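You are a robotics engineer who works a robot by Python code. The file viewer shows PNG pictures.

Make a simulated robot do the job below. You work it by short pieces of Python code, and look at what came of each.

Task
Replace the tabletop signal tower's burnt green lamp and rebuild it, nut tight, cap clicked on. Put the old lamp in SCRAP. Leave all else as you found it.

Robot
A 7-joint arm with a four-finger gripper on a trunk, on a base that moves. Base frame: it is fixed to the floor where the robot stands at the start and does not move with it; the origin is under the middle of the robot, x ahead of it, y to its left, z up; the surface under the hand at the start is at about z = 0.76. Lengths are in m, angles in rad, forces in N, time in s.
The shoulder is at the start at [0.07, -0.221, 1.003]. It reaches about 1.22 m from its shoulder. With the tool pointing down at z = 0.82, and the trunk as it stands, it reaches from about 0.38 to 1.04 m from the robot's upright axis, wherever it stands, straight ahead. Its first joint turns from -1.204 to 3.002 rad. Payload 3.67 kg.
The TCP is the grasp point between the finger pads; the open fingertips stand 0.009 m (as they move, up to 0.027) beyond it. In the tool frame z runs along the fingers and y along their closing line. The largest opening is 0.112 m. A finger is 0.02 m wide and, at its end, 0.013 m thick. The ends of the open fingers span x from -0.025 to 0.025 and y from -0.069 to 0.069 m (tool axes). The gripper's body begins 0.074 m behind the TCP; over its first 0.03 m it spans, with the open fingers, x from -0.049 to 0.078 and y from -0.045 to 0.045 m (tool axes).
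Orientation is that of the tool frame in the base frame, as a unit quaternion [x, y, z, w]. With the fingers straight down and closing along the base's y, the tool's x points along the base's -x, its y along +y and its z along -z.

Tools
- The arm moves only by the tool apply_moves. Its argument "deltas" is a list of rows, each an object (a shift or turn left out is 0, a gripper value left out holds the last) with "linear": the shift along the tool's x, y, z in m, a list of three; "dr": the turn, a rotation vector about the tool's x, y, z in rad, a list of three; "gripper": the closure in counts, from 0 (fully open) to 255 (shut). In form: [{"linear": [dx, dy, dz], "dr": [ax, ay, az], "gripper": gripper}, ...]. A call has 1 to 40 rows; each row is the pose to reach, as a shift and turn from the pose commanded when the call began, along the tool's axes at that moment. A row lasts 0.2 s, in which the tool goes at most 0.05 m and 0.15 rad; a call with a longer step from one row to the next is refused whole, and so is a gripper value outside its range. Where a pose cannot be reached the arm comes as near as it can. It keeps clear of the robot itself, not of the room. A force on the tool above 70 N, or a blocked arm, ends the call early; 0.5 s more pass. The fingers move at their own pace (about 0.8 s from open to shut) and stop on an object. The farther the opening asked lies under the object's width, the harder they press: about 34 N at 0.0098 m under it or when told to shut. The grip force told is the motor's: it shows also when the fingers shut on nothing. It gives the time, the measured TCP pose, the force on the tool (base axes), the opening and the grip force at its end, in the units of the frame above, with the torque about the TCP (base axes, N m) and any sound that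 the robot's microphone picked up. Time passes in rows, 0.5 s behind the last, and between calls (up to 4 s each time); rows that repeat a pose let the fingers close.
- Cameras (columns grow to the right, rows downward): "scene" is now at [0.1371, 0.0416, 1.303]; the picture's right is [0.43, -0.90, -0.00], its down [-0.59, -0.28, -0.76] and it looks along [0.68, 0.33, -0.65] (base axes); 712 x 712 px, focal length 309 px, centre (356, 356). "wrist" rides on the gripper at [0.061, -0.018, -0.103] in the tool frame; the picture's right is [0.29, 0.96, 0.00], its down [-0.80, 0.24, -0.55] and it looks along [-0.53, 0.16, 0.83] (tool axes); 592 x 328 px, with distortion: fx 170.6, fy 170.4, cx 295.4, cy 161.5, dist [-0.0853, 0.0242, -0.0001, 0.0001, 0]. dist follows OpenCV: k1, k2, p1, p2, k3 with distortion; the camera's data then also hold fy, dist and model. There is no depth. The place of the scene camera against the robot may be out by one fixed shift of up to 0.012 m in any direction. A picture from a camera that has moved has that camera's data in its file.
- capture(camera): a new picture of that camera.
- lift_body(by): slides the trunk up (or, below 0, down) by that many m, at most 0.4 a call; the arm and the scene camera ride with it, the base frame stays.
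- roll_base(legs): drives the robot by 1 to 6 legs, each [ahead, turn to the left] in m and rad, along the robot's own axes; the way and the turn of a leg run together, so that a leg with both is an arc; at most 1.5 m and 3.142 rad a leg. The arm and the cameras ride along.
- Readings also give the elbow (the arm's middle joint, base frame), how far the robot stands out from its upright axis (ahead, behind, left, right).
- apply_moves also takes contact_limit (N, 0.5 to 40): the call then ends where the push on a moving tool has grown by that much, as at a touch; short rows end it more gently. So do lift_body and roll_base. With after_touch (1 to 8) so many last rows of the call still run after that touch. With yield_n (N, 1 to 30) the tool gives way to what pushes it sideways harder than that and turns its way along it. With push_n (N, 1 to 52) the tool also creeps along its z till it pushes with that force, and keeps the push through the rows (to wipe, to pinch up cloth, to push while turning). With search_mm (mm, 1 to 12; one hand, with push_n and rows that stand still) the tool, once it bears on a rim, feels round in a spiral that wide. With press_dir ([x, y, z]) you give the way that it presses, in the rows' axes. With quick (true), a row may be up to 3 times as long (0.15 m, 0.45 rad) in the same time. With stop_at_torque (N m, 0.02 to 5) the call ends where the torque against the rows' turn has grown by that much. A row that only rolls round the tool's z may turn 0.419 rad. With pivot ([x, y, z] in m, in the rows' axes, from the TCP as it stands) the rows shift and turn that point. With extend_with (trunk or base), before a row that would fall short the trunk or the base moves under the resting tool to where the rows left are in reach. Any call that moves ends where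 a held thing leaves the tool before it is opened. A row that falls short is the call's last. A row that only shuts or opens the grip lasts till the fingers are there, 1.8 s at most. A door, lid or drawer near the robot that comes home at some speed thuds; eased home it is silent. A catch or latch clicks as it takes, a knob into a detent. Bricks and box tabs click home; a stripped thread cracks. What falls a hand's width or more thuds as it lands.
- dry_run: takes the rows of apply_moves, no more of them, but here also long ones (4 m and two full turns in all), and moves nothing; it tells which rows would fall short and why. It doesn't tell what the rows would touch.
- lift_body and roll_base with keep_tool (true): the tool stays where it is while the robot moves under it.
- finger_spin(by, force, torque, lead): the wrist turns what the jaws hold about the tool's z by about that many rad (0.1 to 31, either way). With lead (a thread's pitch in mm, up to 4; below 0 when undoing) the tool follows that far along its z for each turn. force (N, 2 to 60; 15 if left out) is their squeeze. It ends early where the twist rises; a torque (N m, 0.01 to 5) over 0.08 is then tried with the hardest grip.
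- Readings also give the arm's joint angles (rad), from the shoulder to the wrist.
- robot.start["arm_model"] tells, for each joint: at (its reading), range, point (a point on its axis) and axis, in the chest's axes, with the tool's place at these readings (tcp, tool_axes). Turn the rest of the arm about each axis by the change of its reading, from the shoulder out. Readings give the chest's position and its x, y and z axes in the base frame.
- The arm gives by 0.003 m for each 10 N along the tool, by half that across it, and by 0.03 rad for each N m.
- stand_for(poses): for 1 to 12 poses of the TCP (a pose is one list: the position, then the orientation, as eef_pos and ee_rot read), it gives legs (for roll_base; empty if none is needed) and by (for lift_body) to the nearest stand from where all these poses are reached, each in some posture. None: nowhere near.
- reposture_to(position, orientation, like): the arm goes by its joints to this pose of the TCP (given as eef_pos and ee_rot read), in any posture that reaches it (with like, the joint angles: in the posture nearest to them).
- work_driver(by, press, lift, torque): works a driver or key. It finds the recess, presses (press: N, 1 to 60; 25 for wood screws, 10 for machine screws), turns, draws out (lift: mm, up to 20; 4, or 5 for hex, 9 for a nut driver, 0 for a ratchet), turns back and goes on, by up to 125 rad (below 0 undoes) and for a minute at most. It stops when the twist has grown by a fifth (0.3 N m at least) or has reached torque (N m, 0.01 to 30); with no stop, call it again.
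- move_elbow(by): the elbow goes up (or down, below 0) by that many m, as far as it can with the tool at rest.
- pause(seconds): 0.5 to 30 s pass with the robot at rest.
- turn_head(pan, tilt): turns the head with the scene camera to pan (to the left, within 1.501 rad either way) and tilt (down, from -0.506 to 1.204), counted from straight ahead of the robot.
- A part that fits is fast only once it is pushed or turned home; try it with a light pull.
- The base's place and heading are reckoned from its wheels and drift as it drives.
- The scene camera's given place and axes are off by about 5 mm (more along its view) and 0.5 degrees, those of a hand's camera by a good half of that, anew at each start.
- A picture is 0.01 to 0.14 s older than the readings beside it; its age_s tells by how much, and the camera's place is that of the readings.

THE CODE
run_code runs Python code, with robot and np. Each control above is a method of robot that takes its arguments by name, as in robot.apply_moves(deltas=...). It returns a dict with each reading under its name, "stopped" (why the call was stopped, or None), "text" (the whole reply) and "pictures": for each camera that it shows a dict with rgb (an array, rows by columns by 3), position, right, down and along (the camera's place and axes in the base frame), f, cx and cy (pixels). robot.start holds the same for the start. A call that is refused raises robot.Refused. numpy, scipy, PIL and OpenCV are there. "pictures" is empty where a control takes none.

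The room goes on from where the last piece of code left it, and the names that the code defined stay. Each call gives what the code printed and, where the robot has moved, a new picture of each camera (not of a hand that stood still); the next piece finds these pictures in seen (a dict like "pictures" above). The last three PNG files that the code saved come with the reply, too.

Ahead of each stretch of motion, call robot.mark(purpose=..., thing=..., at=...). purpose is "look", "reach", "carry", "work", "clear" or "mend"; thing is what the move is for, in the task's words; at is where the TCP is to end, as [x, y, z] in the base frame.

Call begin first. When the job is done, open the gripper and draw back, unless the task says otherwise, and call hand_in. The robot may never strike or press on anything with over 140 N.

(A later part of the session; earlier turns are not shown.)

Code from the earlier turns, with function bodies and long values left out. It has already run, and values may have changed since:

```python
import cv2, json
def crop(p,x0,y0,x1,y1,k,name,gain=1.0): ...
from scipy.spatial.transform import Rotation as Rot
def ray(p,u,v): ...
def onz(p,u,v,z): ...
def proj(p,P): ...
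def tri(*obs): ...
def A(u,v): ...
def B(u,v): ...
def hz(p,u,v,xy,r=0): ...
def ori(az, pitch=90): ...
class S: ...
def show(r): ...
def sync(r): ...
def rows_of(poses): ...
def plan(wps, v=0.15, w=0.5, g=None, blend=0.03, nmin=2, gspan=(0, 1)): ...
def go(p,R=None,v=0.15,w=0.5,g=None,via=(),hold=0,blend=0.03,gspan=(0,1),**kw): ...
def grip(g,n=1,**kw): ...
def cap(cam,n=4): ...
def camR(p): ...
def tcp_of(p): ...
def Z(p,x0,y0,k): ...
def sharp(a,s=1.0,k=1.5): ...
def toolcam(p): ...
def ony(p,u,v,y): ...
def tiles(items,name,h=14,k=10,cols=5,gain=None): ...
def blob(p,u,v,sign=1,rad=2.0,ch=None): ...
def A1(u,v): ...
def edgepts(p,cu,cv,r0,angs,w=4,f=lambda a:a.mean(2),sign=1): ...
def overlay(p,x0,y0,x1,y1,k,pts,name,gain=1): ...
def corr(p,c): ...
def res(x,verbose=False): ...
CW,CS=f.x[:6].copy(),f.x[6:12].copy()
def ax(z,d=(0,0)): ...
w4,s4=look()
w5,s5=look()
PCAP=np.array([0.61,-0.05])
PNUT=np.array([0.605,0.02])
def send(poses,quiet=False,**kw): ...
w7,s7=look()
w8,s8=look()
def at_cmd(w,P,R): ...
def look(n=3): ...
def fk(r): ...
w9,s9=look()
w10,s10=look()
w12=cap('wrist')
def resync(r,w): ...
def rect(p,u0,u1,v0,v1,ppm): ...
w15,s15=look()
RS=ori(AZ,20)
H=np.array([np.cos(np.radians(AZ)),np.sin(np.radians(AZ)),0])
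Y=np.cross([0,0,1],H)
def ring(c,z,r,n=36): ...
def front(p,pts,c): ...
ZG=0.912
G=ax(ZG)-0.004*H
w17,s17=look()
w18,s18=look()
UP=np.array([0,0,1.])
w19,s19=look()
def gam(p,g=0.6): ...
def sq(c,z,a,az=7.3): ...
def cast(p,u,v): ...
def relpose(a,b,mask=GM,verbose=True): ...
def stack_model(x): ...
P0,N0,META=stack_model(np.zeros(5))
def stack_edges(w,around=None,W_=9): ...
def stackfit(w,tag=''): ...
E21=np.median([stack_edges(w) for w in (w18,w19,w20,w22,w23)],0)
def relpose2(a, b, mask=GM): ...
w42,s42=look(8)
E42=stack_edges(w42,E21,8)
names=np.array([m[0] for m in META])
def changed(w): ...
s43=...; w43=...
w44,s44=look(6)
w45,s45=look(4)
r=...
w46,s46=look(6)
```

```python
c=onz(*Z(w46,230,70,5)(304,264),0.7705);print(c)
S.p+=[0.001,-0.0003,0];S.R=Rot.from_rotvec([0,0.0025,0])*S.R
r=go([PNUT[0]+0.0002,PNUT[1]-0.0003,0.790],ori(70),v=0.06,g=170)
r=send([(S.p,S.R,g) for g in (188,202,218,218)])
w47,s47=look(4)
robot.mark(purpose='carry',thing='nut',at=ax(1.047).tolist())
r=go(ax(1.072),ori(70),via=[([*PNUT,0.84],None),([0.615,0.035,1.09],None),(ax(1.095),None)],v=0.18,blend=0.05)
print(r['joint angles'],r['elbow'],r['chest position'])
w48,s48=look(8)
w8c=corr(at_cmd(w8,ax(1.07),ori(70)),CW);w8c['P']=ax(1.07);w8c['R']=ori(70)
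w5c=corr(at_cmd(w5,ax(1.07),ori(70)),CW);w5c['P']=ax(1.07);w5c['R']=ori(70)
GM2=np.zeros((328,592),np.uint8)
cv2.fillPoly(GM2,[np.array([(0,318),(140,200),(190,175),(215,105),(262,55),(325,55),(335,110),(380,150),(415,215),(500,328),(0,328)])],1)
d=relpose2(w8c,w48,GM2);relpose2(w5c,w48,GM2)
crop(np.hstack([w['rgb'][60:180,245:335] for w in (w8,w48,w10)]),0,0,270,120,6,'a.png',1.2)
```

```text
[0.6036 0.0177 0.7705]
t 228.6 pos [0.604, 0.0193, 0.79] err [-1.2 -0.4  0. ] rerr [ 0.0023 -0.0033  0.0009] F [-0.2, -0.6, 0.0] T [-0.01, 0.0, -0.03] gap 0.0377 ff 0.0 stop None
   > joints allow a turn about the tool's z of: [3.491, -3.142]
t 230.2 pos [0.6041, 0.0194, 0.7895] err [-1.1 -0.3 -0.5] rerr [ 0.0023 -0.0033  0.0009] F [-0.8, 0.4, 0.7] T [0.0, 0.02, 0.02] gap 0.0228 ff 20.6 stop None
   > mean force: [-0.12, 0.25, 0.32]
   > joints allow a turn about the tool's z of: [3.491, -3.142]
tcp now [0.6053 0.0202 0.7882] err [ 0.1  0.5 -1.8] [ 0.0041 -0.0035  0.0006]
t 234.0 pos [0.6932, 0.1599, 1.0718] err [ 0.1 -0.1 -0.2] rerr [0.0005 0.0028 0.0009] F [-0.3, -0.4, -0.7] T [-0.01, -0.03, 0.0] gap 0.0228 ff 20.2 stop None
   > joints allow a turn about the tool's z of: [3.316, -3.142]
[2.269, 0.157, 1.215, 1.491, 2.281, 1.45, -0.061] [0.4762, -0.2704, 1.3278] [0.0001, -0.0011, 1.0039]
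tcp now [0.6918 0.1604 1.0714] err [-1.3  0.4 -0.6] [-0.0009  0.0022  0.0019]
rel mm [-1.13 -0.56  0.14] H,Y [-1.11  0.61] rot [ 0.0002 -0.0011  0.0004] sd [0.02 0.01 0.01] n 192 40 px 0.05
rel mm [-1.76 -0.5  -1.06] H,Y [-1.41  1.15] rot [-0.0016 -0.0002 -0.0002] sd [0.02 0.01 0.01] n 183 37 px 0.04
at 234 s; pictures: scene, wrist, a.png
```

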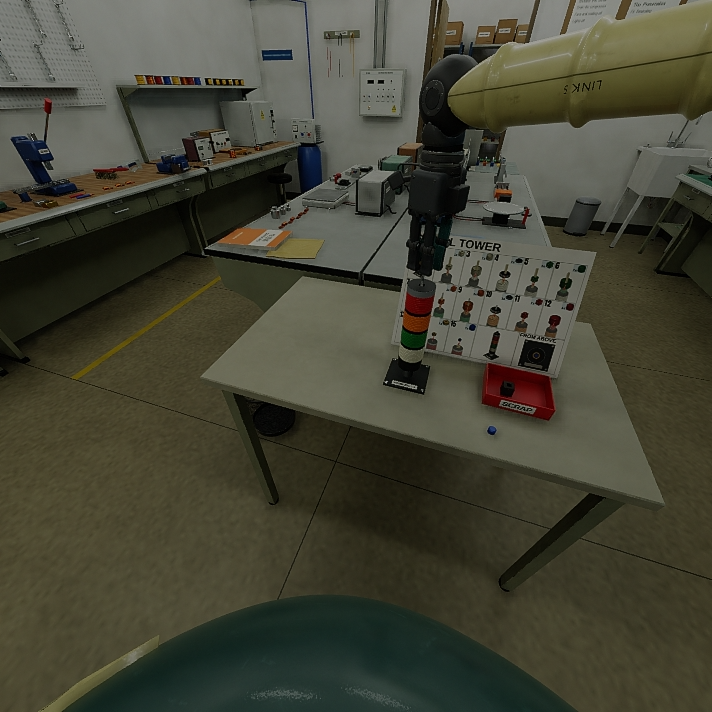

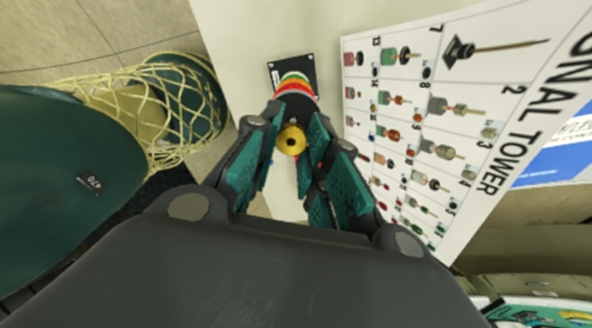

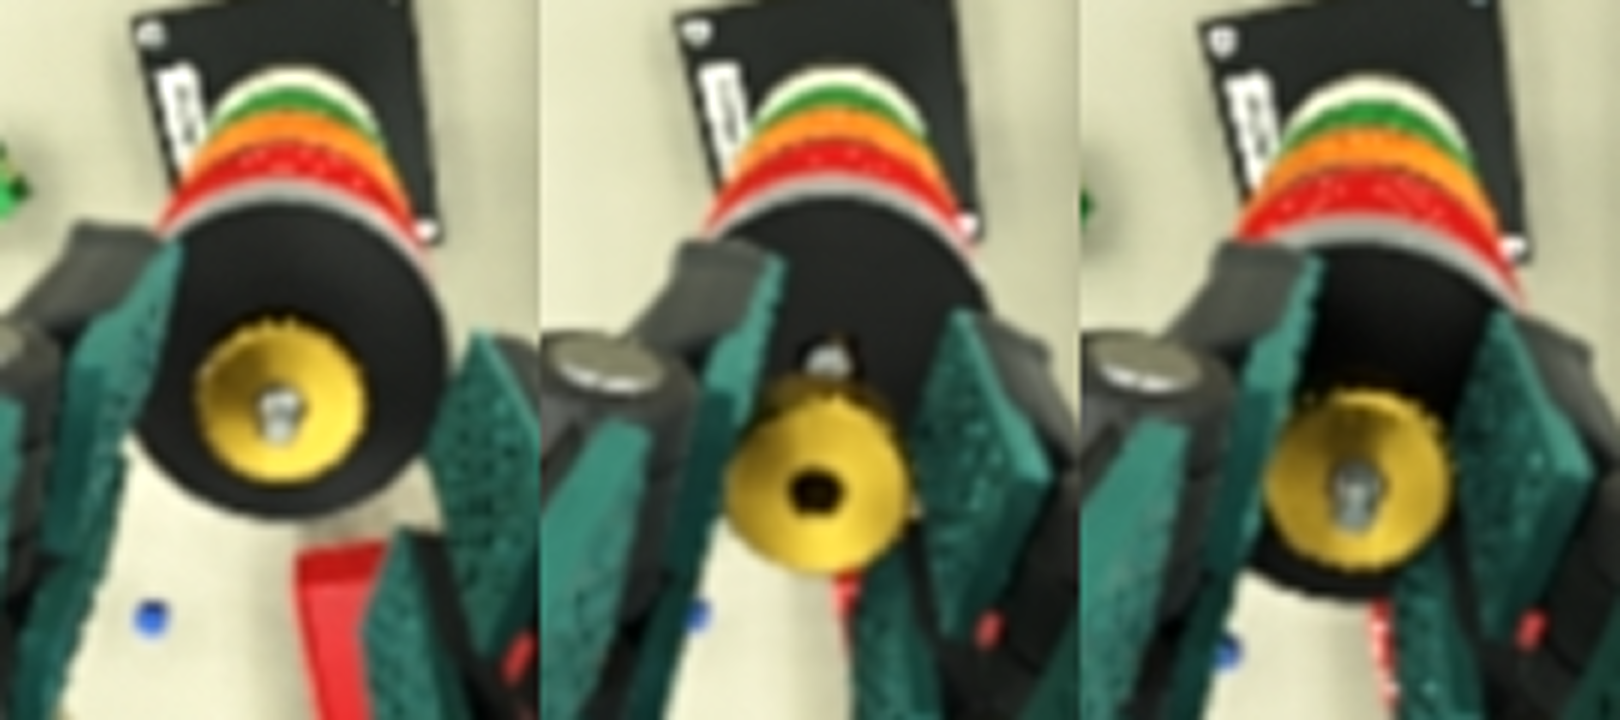

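```python
S.p=S.p+[-0.0012,-0.00055,-0.0003]
r=send([(ax(z),ori(70),None) for z in np.r_[1.0712,1.070,np.arange(1.068,1.0405,-0.0018)]],contact_limit=3)
w49,s49=look(8)
w10['P']=ax(1.042)
d=relpose2(w10,w49,GM2);print(S.p)
crop(np.hstack([w['rgb'][60:180,245:335] for w in (w12,w49,w10)]),0,0,270,120,6,'a.png',1.2)
```

```text
t 238.0 pos [0.6924, 0.1597, 1.0452] err [-0.7 -0.3  0. ] rerr [-0.0011  0.0016  0.0009] F [-1.0, -0.2, 0.1] T [0.01, -0.03, 0.01] gap 0.0228 ff 20.1 stop stopped in row 18: the force on the tool changed by as much as was asked; the commanded pose now lies on the row's line, as far along as the tool got
   > joints allow a turn about the tool's z of: [3.316, -3.142]
   > stopped in row 18: the force on the tool changed by as much as was asked; the commanded pose now lies on the row's line, as far along as the tool got
tcp now [0.6933 0.1607 1.0454] err [0.2 0.7 0.2] [0.0015 0.0006 0.0028]
rel mm [ 0.06  0.29 -0.63] H,Y [0.27 0.12] rot [-0.001  -0.0018  0.0009] sd [0.02 0.02 0.02] n 201 33 px 0.06
[0.6931 0.16   1.0452]
at 238 s; pictures: scene, wrist, a.png
```

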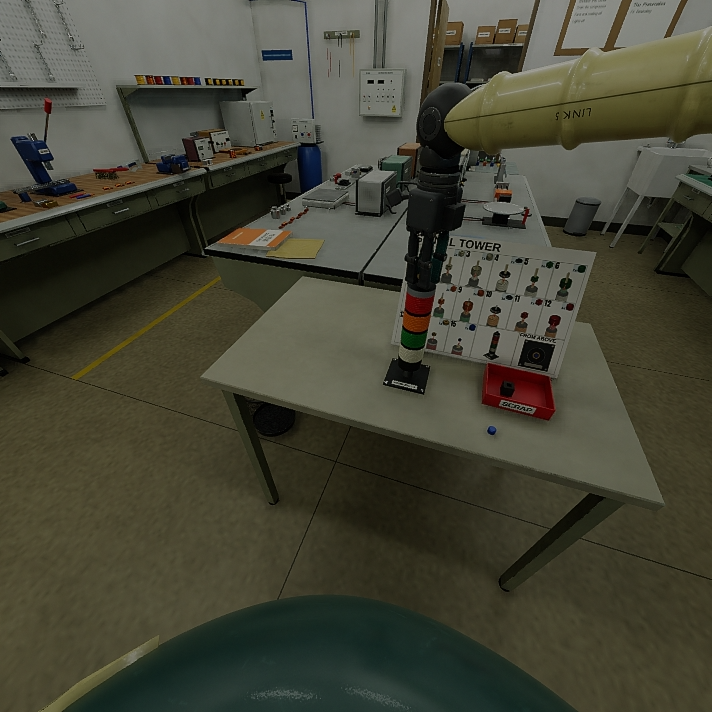

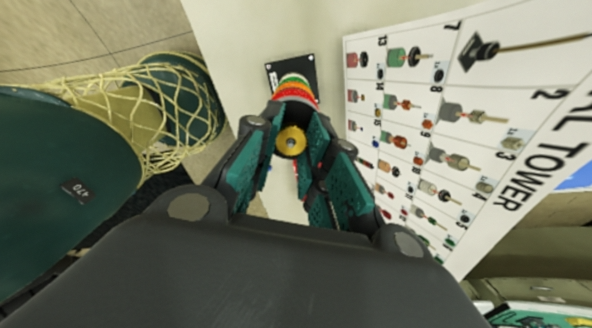

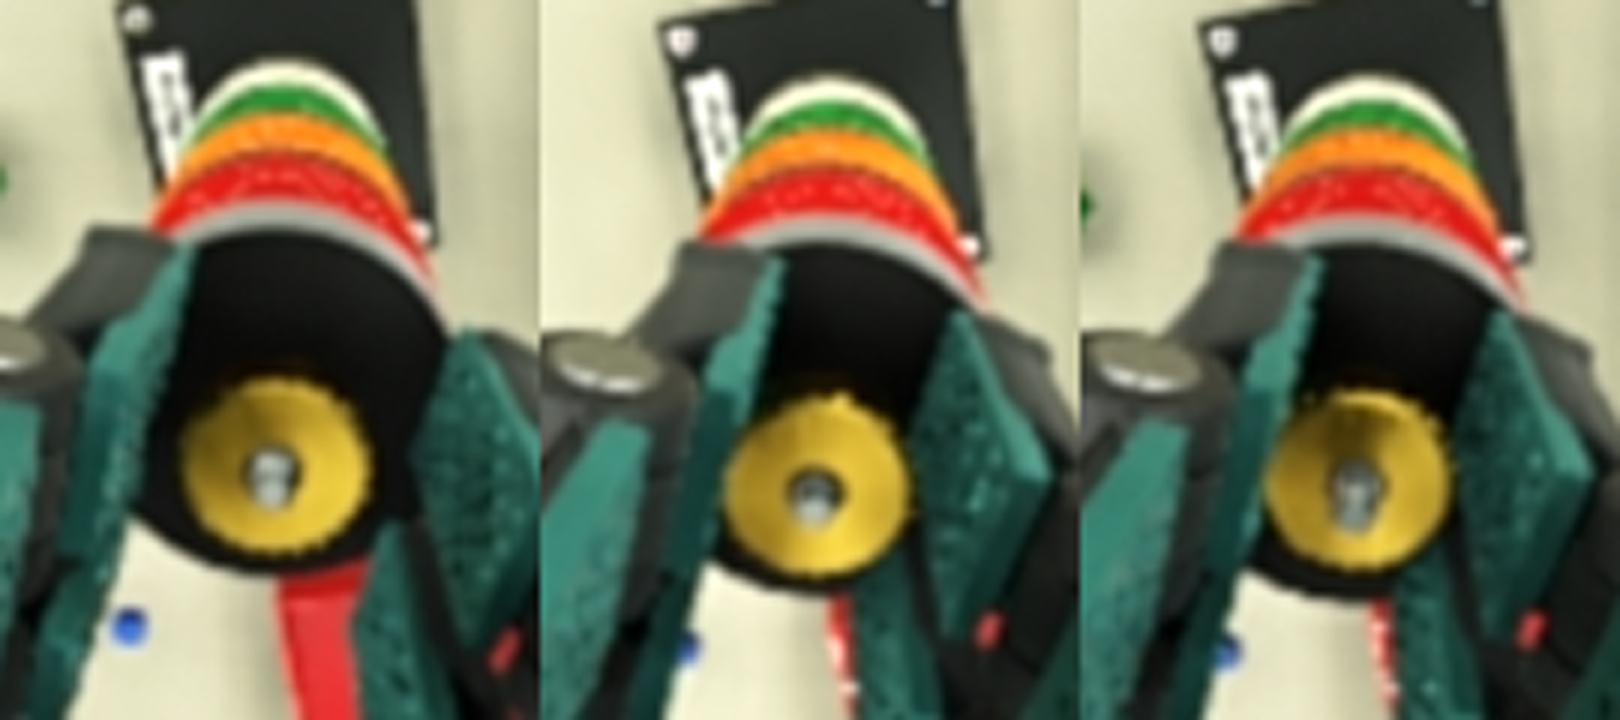

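```python
robot.mark(purpose='work',thing='nut',at=ax(1.041).tolist())
r=robot.finger_spin(by=17,force=20,torque=0.4,lead=1.0)
show(r);S.last=r
w=cap('wrist');resync(r,w);print(S.p,(S.R*ori(70).inv()).as_rotvec(),r['joint angles'])
w50,s50=look(6)
if (S.R*ori(70).inv()).magnitude()<0.1: d=relpose2(w10,w50,GM2)
crop(np.hstack([w['rgb'][60:180,245:335] for w in (w49,w50,w9)]),0,0,270,120,6,'a.png',1.2)
```

```text
t 275.2 pos [0.6932, 0.1609, 1.0411] err [ 0.1  0.9 -4.1] rerr [-0.0019  0.0065 -1.3177] F [-0.6, 0.5, 0.0] T [-0.03, 0.0, -0.06] gap 0.0343 ff 0.1 stop None
   > mean force: [0.32, -0.94, -0.31]
   > fingers rolled: 17.0
   > strokes: 7
[0.6934 0.1615 1.0409] [-0.0015  0.0058 -1.3176] [2.271, 0.147, 1.164, 1.517, 2.297, 1.386, 1.251]
tcp now [0.6935 0.1621 1.0408] err [ 0.2  0.6 -0.2] [-0.0001 -0.0008  0.0001]
at 275 s; pictures: scene, wrist, a.png
```

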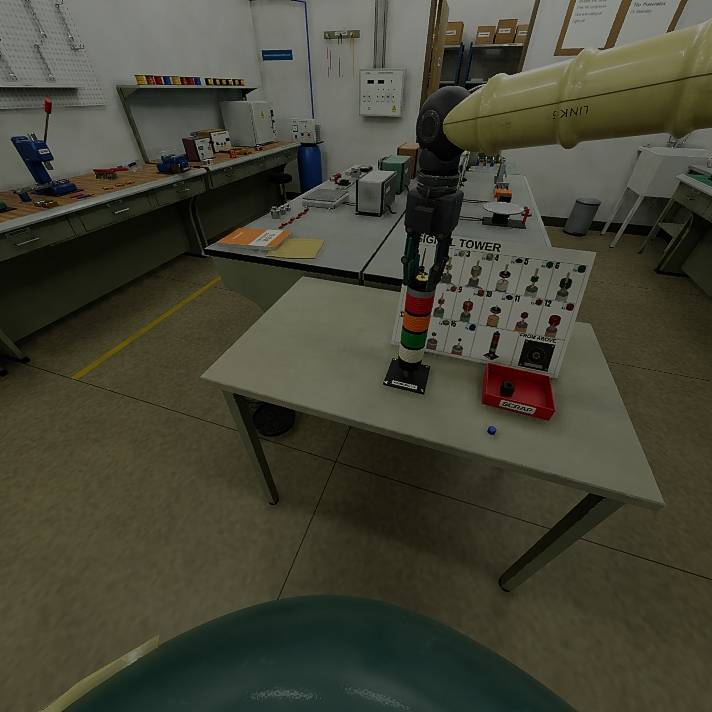

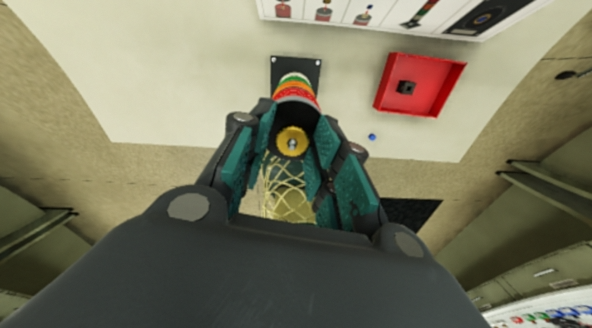

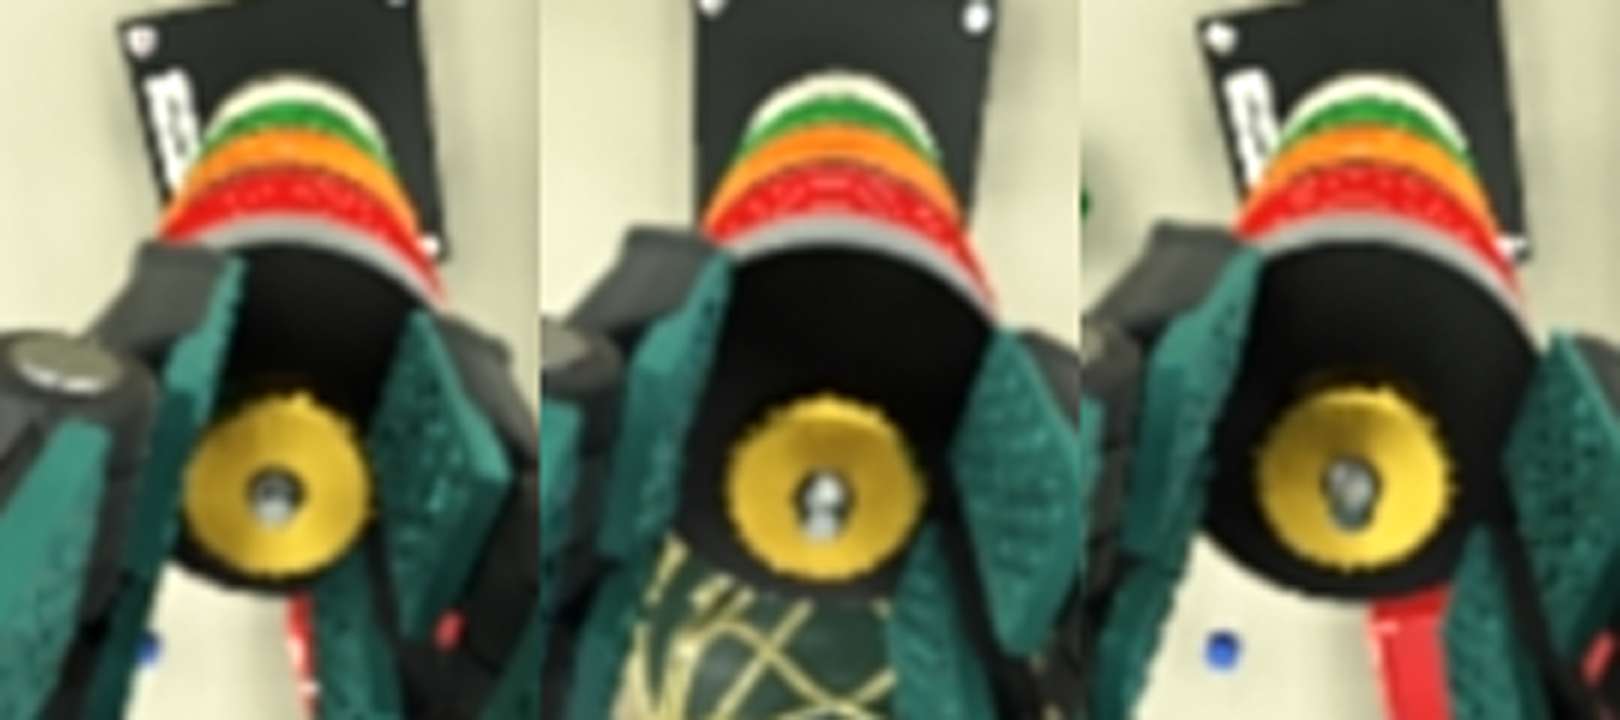

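```python
RT=ori(70-np.degrees(1.3176))
r=send([(ax(1.0426,(0,0.0003)),RT,None)]*2)
r=robot.finger_spin(by=18,force=20,torque=0.4,lead=1.0)
show(r);S.last=r
w=cap('wrist');resync(r,w);print(S.p,(S.R*ori(70).inv()).as_rotvec(),r['joint angles'])
w51,s51=look(6)
crop(np.hstack([w['rgb'][60:180,245:335] for w in (w50,w51,w9)]),0,0,270,120,6,'a.png',1.2)
crop(np.hstack([w['rgb'][255:315,395:450] for w in (s7,s50,s51)]),0,0,165,60,9,'c.png',2)
```

```text
t 275.9 pos [0.6927, 0.1602, 1.0425] err [-0.4 -0.1 -0.1] rerr [ 0.0023  0.0059 -0.0002] F [0.4, -0.3, 0.5] T [0.0, 0.0, 0.0] gap 0.0343 ff 0.0 stop None
   > joints allow a turn about the tool's z of: [2.094, -4.363]
t 304.8 pos [0.6944, 0.1605, 1.0411] err [ 1.3  0.2 -1.5] rerr [ 0.0005  0.01   -0.1084] F [-0.1, -0.4, -0.8] T [-0.03, -0.02, -0.01] gap 0.0347 ff 0.1 stop the twist at the wrist rose to the torque asked for
   > mean force: [-0.17, 0.33, 0.14]
   > fingers rolled: 10.542
   > strokes: 6
   > stopped: the twist at the wrist rose to the torque asked for
[0.6939 0.1602 1.0411] [-0.0062  0.0082 -1.4261] [2.262, 0.148, 1.173, 1.515, 2.288, 1.396, 1.361]
tcp now [0.6934 0.1599 1.0412] err [-0.5 -0.3  0. ] [-0.0004 -0.0006 -0.    ]
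at 305 s; pictures: scene, wrist, a.png, c.png
```

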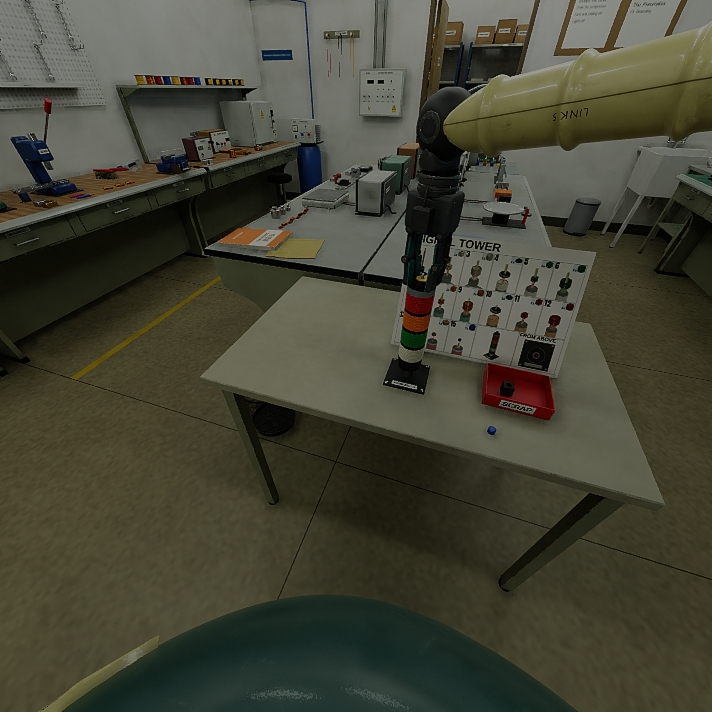

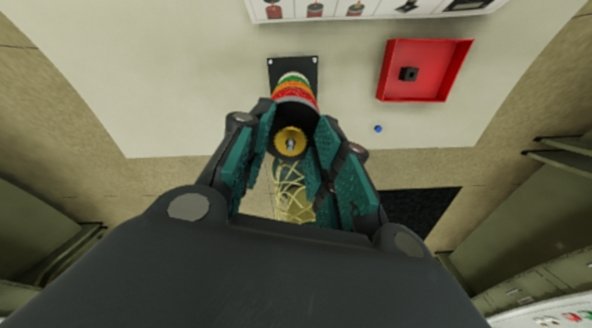

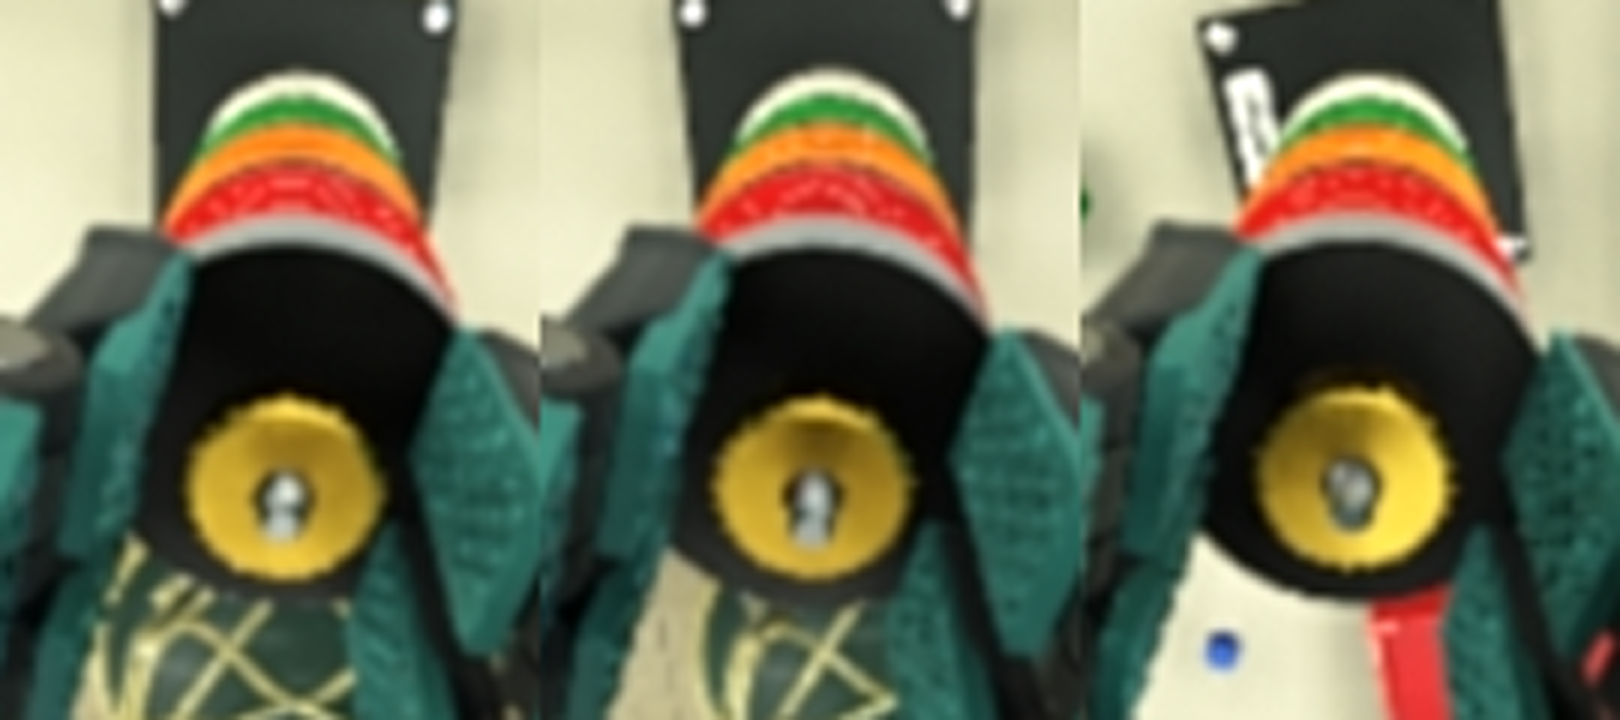

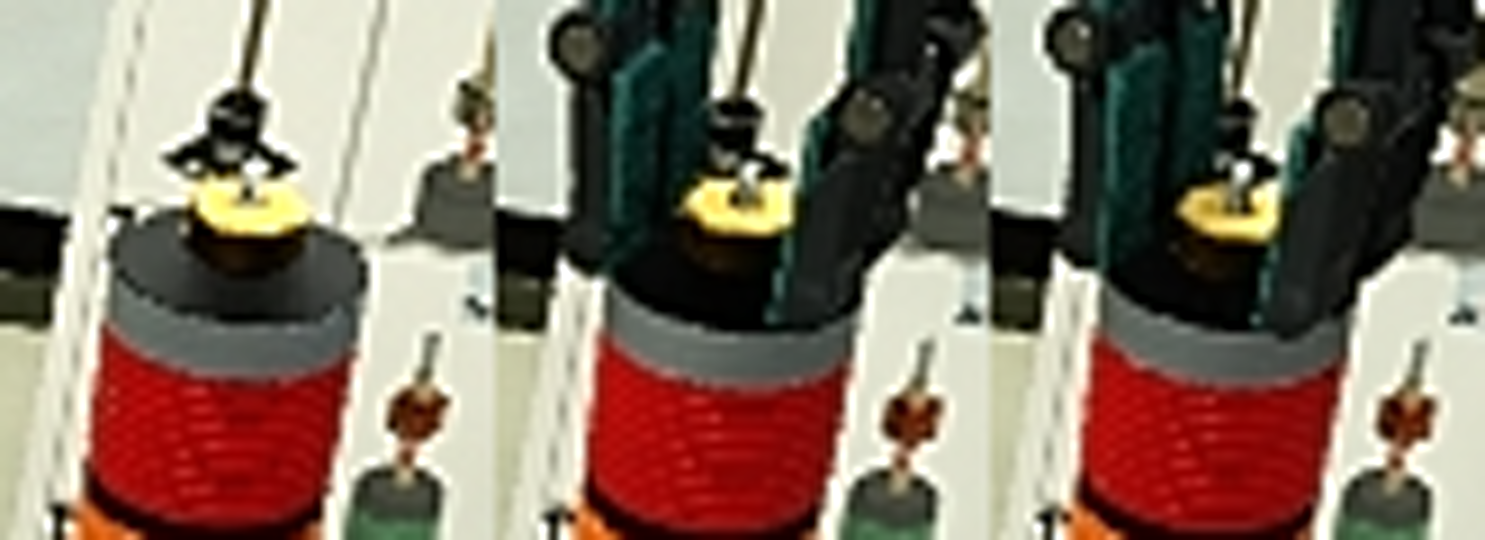

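```python
S.g=176
robot.mark(purpose='clear',thing='nut',at=ax(1.09).tolist())
robot.mark(purpose='reach',thing='cap',at=[*PCAP,0.788])
r=go([*PCAP,0.83],ori(70),via=[(ax(1.10),S.R),([0.615,-0.03,1.07],ori(25)),([*PCAP,0.88],ori(70))],v=0.18,w=0.6,blend=0.035)
print(r['joint angles'],r['elbow'],r['chest position'])
w52,s52=look(6)
w7c=corr(at_cmd(w7,np.r_[PCAP,0.83],ori(70)),CW);w7c['P']=np.r_[PCAP,0.83];w7c['R']=ori(70)
def bluec(w,x0=270,y0=100,x1=315,y1=165):
    a=np.asarray(w['rgb'],float)[y0:y1,x0:x1];m=np.clip(((a[...,2]-a[...,0])/(a.sum(2)+20)-0.05)/0.15,0,1);yy,xx=np.mgrid[y0:y1,x0:x1];return np.array([(m*xx).sum(),(m*yy).sum()])/m.sum()
print(bluec(w7),bluec(w52));c7,c52=onz(w7c,*bluec(w7),0.765),onz(w52,*bluec(w52),0.765);print(c7,c52)
crop(np.hstack([w['rgb'][70:200,230:370] for w in (w7,w52)]),0,0,280,130,5,'a.png')
crop(np.hstack([w['rgb'][255:315,395:450] for w in (s7,s52)]),0,0,110,60,12,'c.png',2)
```

```text
t 309.0 pos [0.6116, -0.0509, 0.83] err [ 1.6 -0.9  0. ] rerr [-0.0023  0.0033  0.0037] F [0.7, -0.3, -0.4] T [-0.02, 0.06, 0.0] gap 0.0347 ff 0.0 stop None
   > joints allow a turn about the tool's z of: [3.665, -3.142]
[1.993, 0.621, 1.183, 2.08, 1.815, 1.299, 0.134] [0.4787, -0.4974, 1.1733] [-0.0007, -0.0004, 1.0039]
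tcp now [ 0.6108 -0.0511  0.8299] err [ 0.8 -1.1 -0.1] [-0.0022  0.0016  0.0014]
[294.2554 128.0575] [293.2958 127.5672]
[ 0.6118 -0.0608  0.765 ] [ 0.6108 -0.0602  0.765 ]
at 309 s; pictures: scene, wrist, a.png, c.png
```

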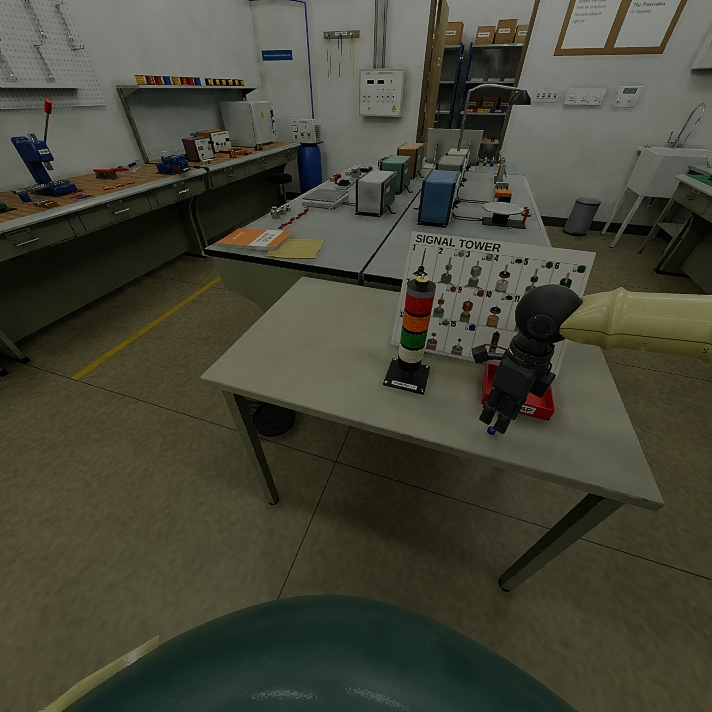

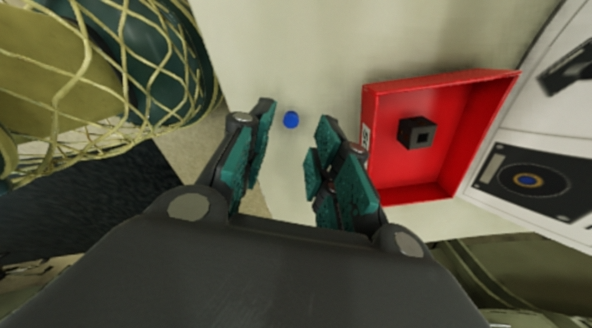

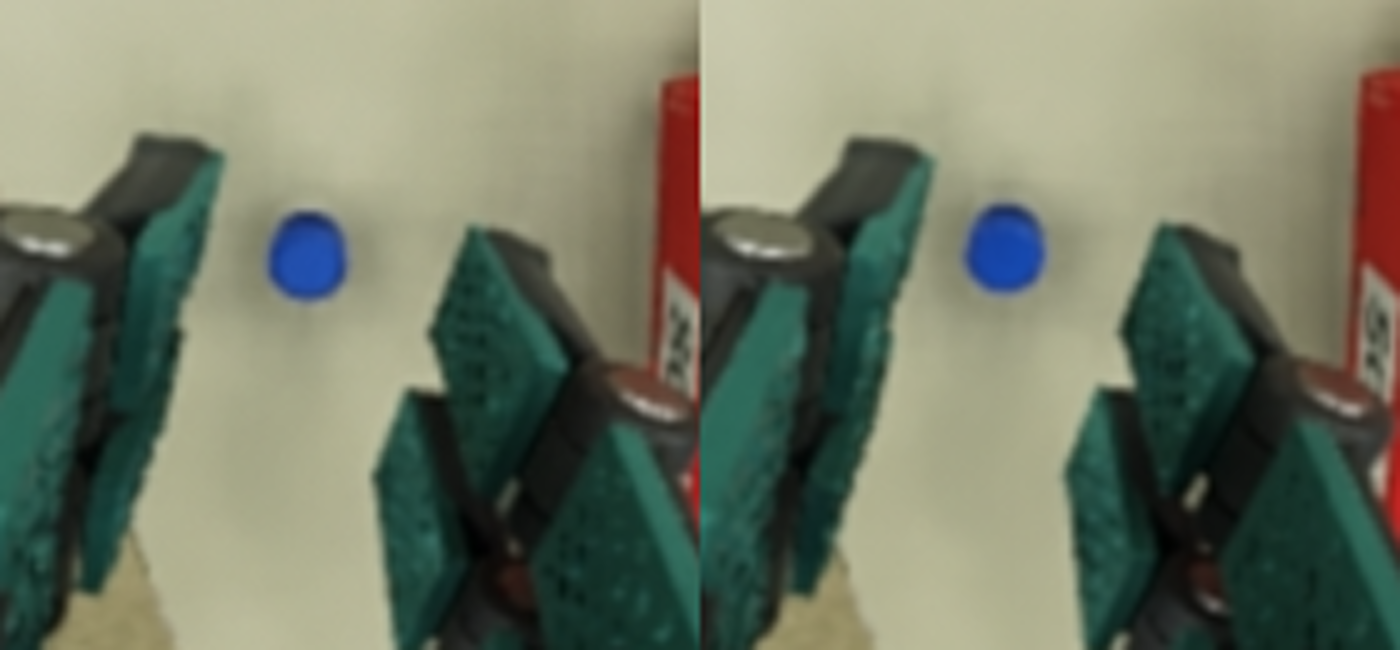

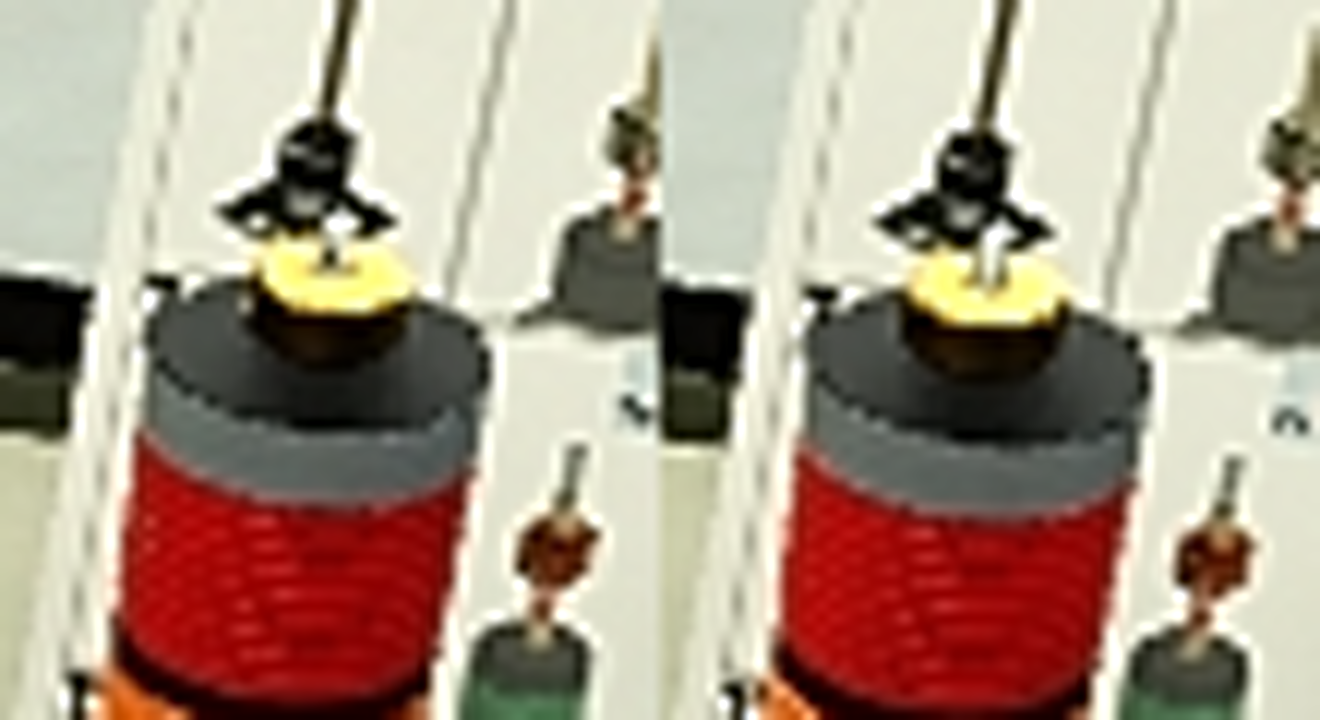

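```python
b7,b52=bluec(w7,280,105,304,135),bluec(w52,280,105,304,135);c7,c52=onz(w7c,*b7,0.766),onz(w52,*b52,0.766);print(b7,b52,c7,c52)
off=(c52-c7)[:2];assert np.linalg.norm(off)<0.003
S.p[:2]-=off;S.R=Rot.from_rotvec([-0.002,0.0015,0.002])*S.R
r=go([*PCAP,0.7892],ori(70),v=0.06,g=188)
r=send([(S.p,S.R,g) for g in (205,220,235,255)])
w53,s53=look(4)
assert 0.009<r['finger_gap']<0.018
robot.mark(purpose='carry',thing='cap',at=ax(1.055).tolist())
r=go(ax(1.072),ori(70),via=[([*PCAP,0.84],None),([0.615,-0.02,1.085],None),(ax(1.095),None)],v=0.18,blend=0.05)
w54,s54=look(8)
d=relpose2(w8c,w54,GM2);d5=relpose2(w5c,w54,GM2)
crop(np.hstack([gam(w,.7)['rgb'][90:180,255:325] for w in (w5,w53,w54)]),0,0,210,90,7,'a.png')
```

```text
[291.0375 121.0436] [290.57   119.5671] [ 0.6091 -0.0526  0.766 ] [ 0.6087 -0.051   0.766 ]
t 311.1 pos [0.6097, -0.0489, 0.7898] err [-0.3  1.1  0.6] rerr [ 0.0023 -0.0033  0.0009] F [-0.2, -0.3, 0.5] T [0.04, 0.0, -0.02] gap 0.029 ff 0.0 stop None
   > joints allow a turn about the tool's z of: [3.665, -3.142]
t 313.3 pos [0.6103, -0.0489, 0.7893] err [0.3 1.1 0.1] rerr [ 0.0028 -0.0005  0.0009] F [-0.8, -0.2, -0.2] T [0.0, -0.02, 0.03] gap 0.012 ff 33.0 stop None
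   > mean force: [0.17, -0.29, 0.15]
   > joints allow a turn about the tool's z of: [3.665, -3.142]
tcp now [ 0.6089 -0.0494  0.7891] err [-1.1  0.6 -0.1] [ 0.0035 -0.0012  0.0032]
t 317.3 pos [0.6916, 0.1625, 1.0727] err [-1.5  2.5  0.7] rerr [ 0.0023 -0.0033  0.0009] F [1.0, -1.1, 0.0] T [-0.02, -0.03, -0.02] gap 0.012 ff 32.9 stop None
   > joints allow a turn about the tool's z of: [3.316, -3.142]
tcp now [0.6926 0.1632 1.0713] err [-0.5  3.2 -0.7] [ 0.0033 -0.0023  0.0027]
rel mm [-0.57  2.35  0.95] H,Y [1.6  1.81] rot [ 0.0031 -0.0044  0.002 ] sd [0.04 0.04 0.04] n 172 40 px 0.09
rel mm [-1.22  2.36 -0.32] H,Y [1.23 2.36] rot [ 0.0015 -0.0039  0.0016] sd [0.03 0.03 0.02] n 188 39 px 0.07
at 317 s; pictures: scene, wrist, a.png
```

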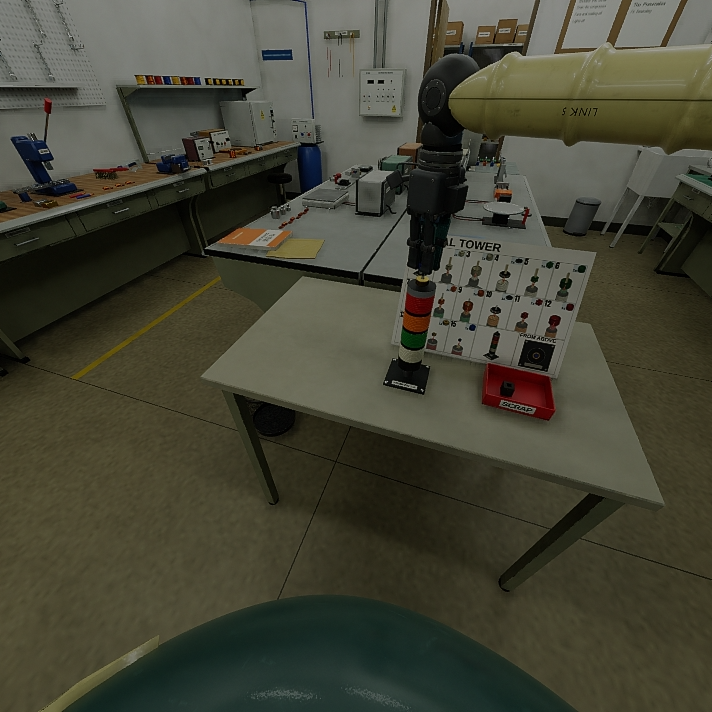

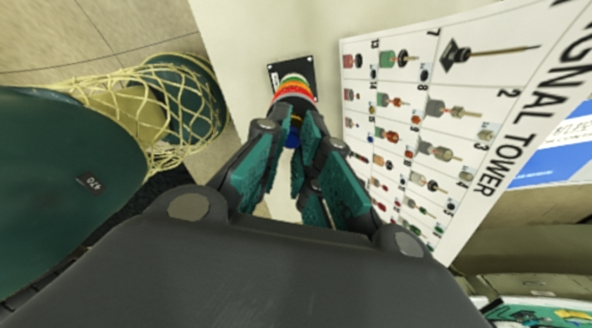

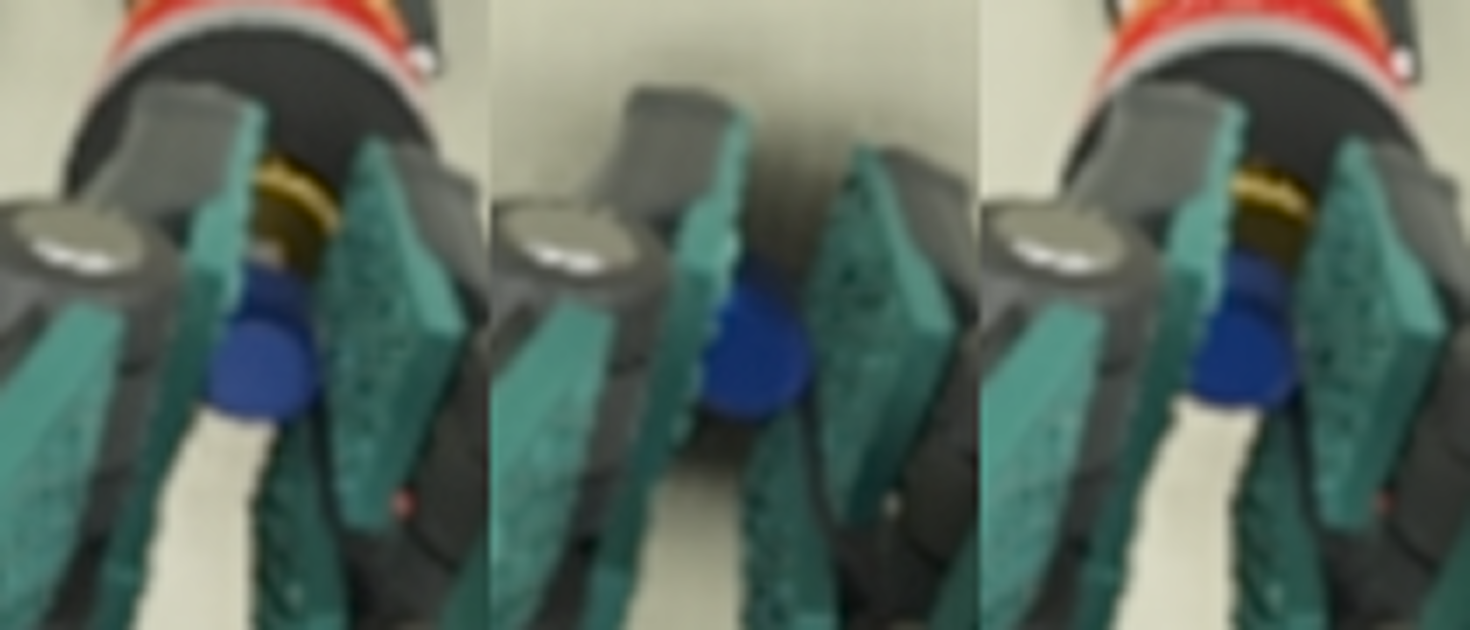

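```python
S.p=S.p+[-0.0007,0.00235,0.0003];S.R=Rot.from_rotvec([0.0012,-0.002,0])*S.R
r=send([(ax(1.0715,(-0.0003,0.0012)),ori(70),None)]+[(ax(z),ori(70),None) for z in np.r_[1.0705,1.0695,np.arange(1.068,1.053,-0.0013)]],contact_limit=3)
w55,s55=look(8)
w4c=corr(at_cmd(w4,ax(1.053),ori(70)),CW);w4c['P']=ax(1.053);w4c['R']=ori(70)
d=relpose2(w4c,w55,GM2);print(S.p)
crop(np.hstack([gam(w,.7)['rgb'][90:180,255:325] for w in (w4,w54,w55)]),0,0,210,90,7,'a.png')
```

```text
t 320.1 pos [0.6941, 0.16, 1.0618] err [1. 0. 0.] rerr [ 0.0039 -0.0021  0.0009] F [-0.8, 1.3, 1.3] T [0.01, 0.03, 0.03] gap 0.012 ff 32.8 stop stopped in row 12: the force on the tool changed by as much as was asked; the commanded pose now lies on the row's line, as far along as the tool got
   > joints allow a turn about the tool's z of: [3.316, -3.142]
   > stopped in row 12: the force on the tool changed by as much as was asked; the commanded pose now lies on the row's line, as far along as the tool got
tcp now [0.6937 0.1592 1.0613] err [ 0.6 -0.8 -0.5] [ 0.0066 -0.0004  0.0037]
rel mm [ 0.06 -1.04 -0.61] H,Y [-0.81 -0.65] rot [ 0.0032 -0.003   0.0015] sd [0.05 0.03 0.06] n 203 29 px 0.1
[0.6931 0.16   1.0618]
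at 320 s; pictures: scene, wrist, a.png
```

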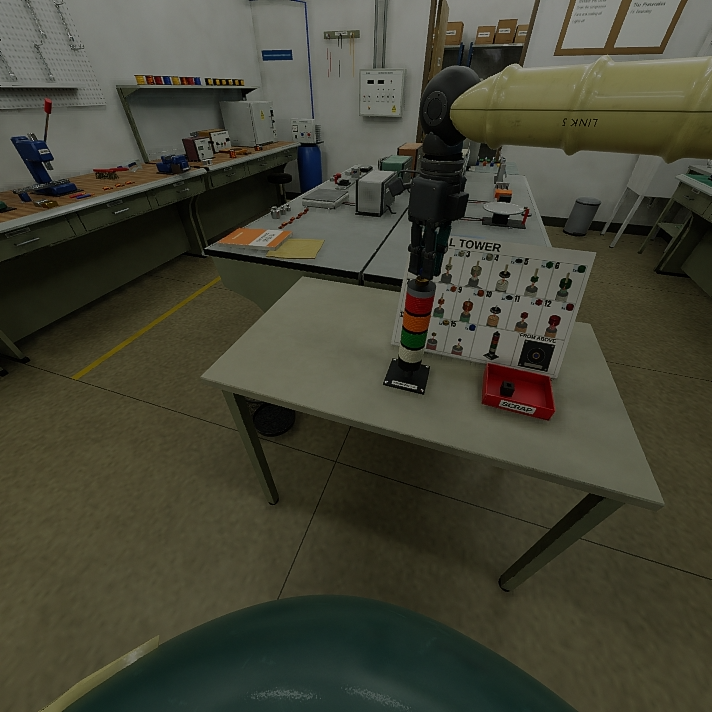

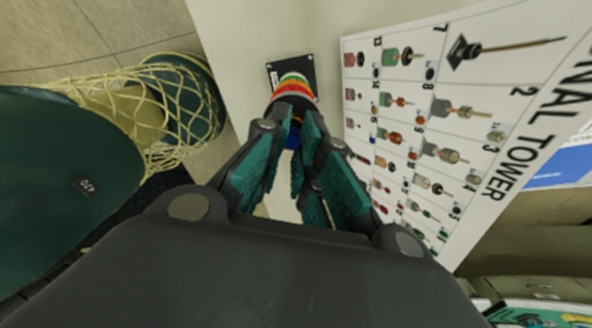

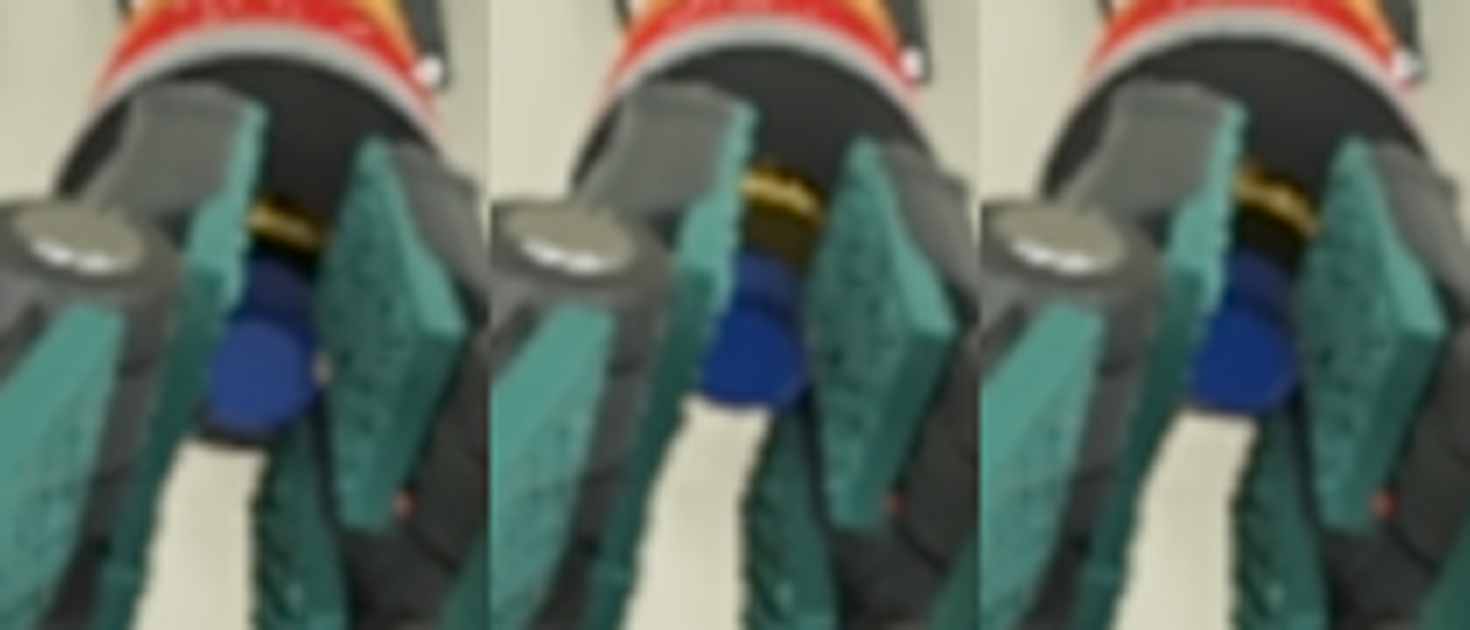

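```python
S.p=S.p+[0.0001,-0.00095,-0.0007]
robot.mark(purpose='work',thing='cap',at=ax(1.0555).tolist())
r=send([(ax(z),ori(70),None) for z in np.r_[1.0612,1.0608,np.arange(1.060,1.0495,-0.001)]],contact_limit=22)
w56,s56=look(8)
d=relpose2(w4c,w56,GM2);print(S.p,S.p+d[:3])
crop(np.hstack([gam(w,.7)['rgb'][90:180,255:325] for w in (w4,w55,w56)]),0,0,210,90,7,'a.png')
```

```text
t 322.9 pos [0.6921, 0.1613, 1.0554] err [-1.   1.3  5.4] rerr [ 0.0011 -0.0016  0.0009] F [0.8, 2.6, 12.0] T [0.1, 0.04, 0.02] gap 0.012 ff 33.3 stop None
   > joints allow a turn about the tool's z of: [3.316, -3.142]
   > heard: snap
tcp now [0.6931 0.1609 1.0561] err [-0.   0.9  6.1] [ 0.0004 -0.0012  0.0028]
rel mm [-0.32  0.15  5.46] H,Y [-0.06  0.35] rot [ 0.0014 -0.0041  0.0011] sd [0.03 0.02 0.03] n 127 29 px 0.06
[0.6931 0.16   1.05  ] [0.6928 0.1602 1.0555]
at 323 s; pictures: scene, wrist, a.png
```

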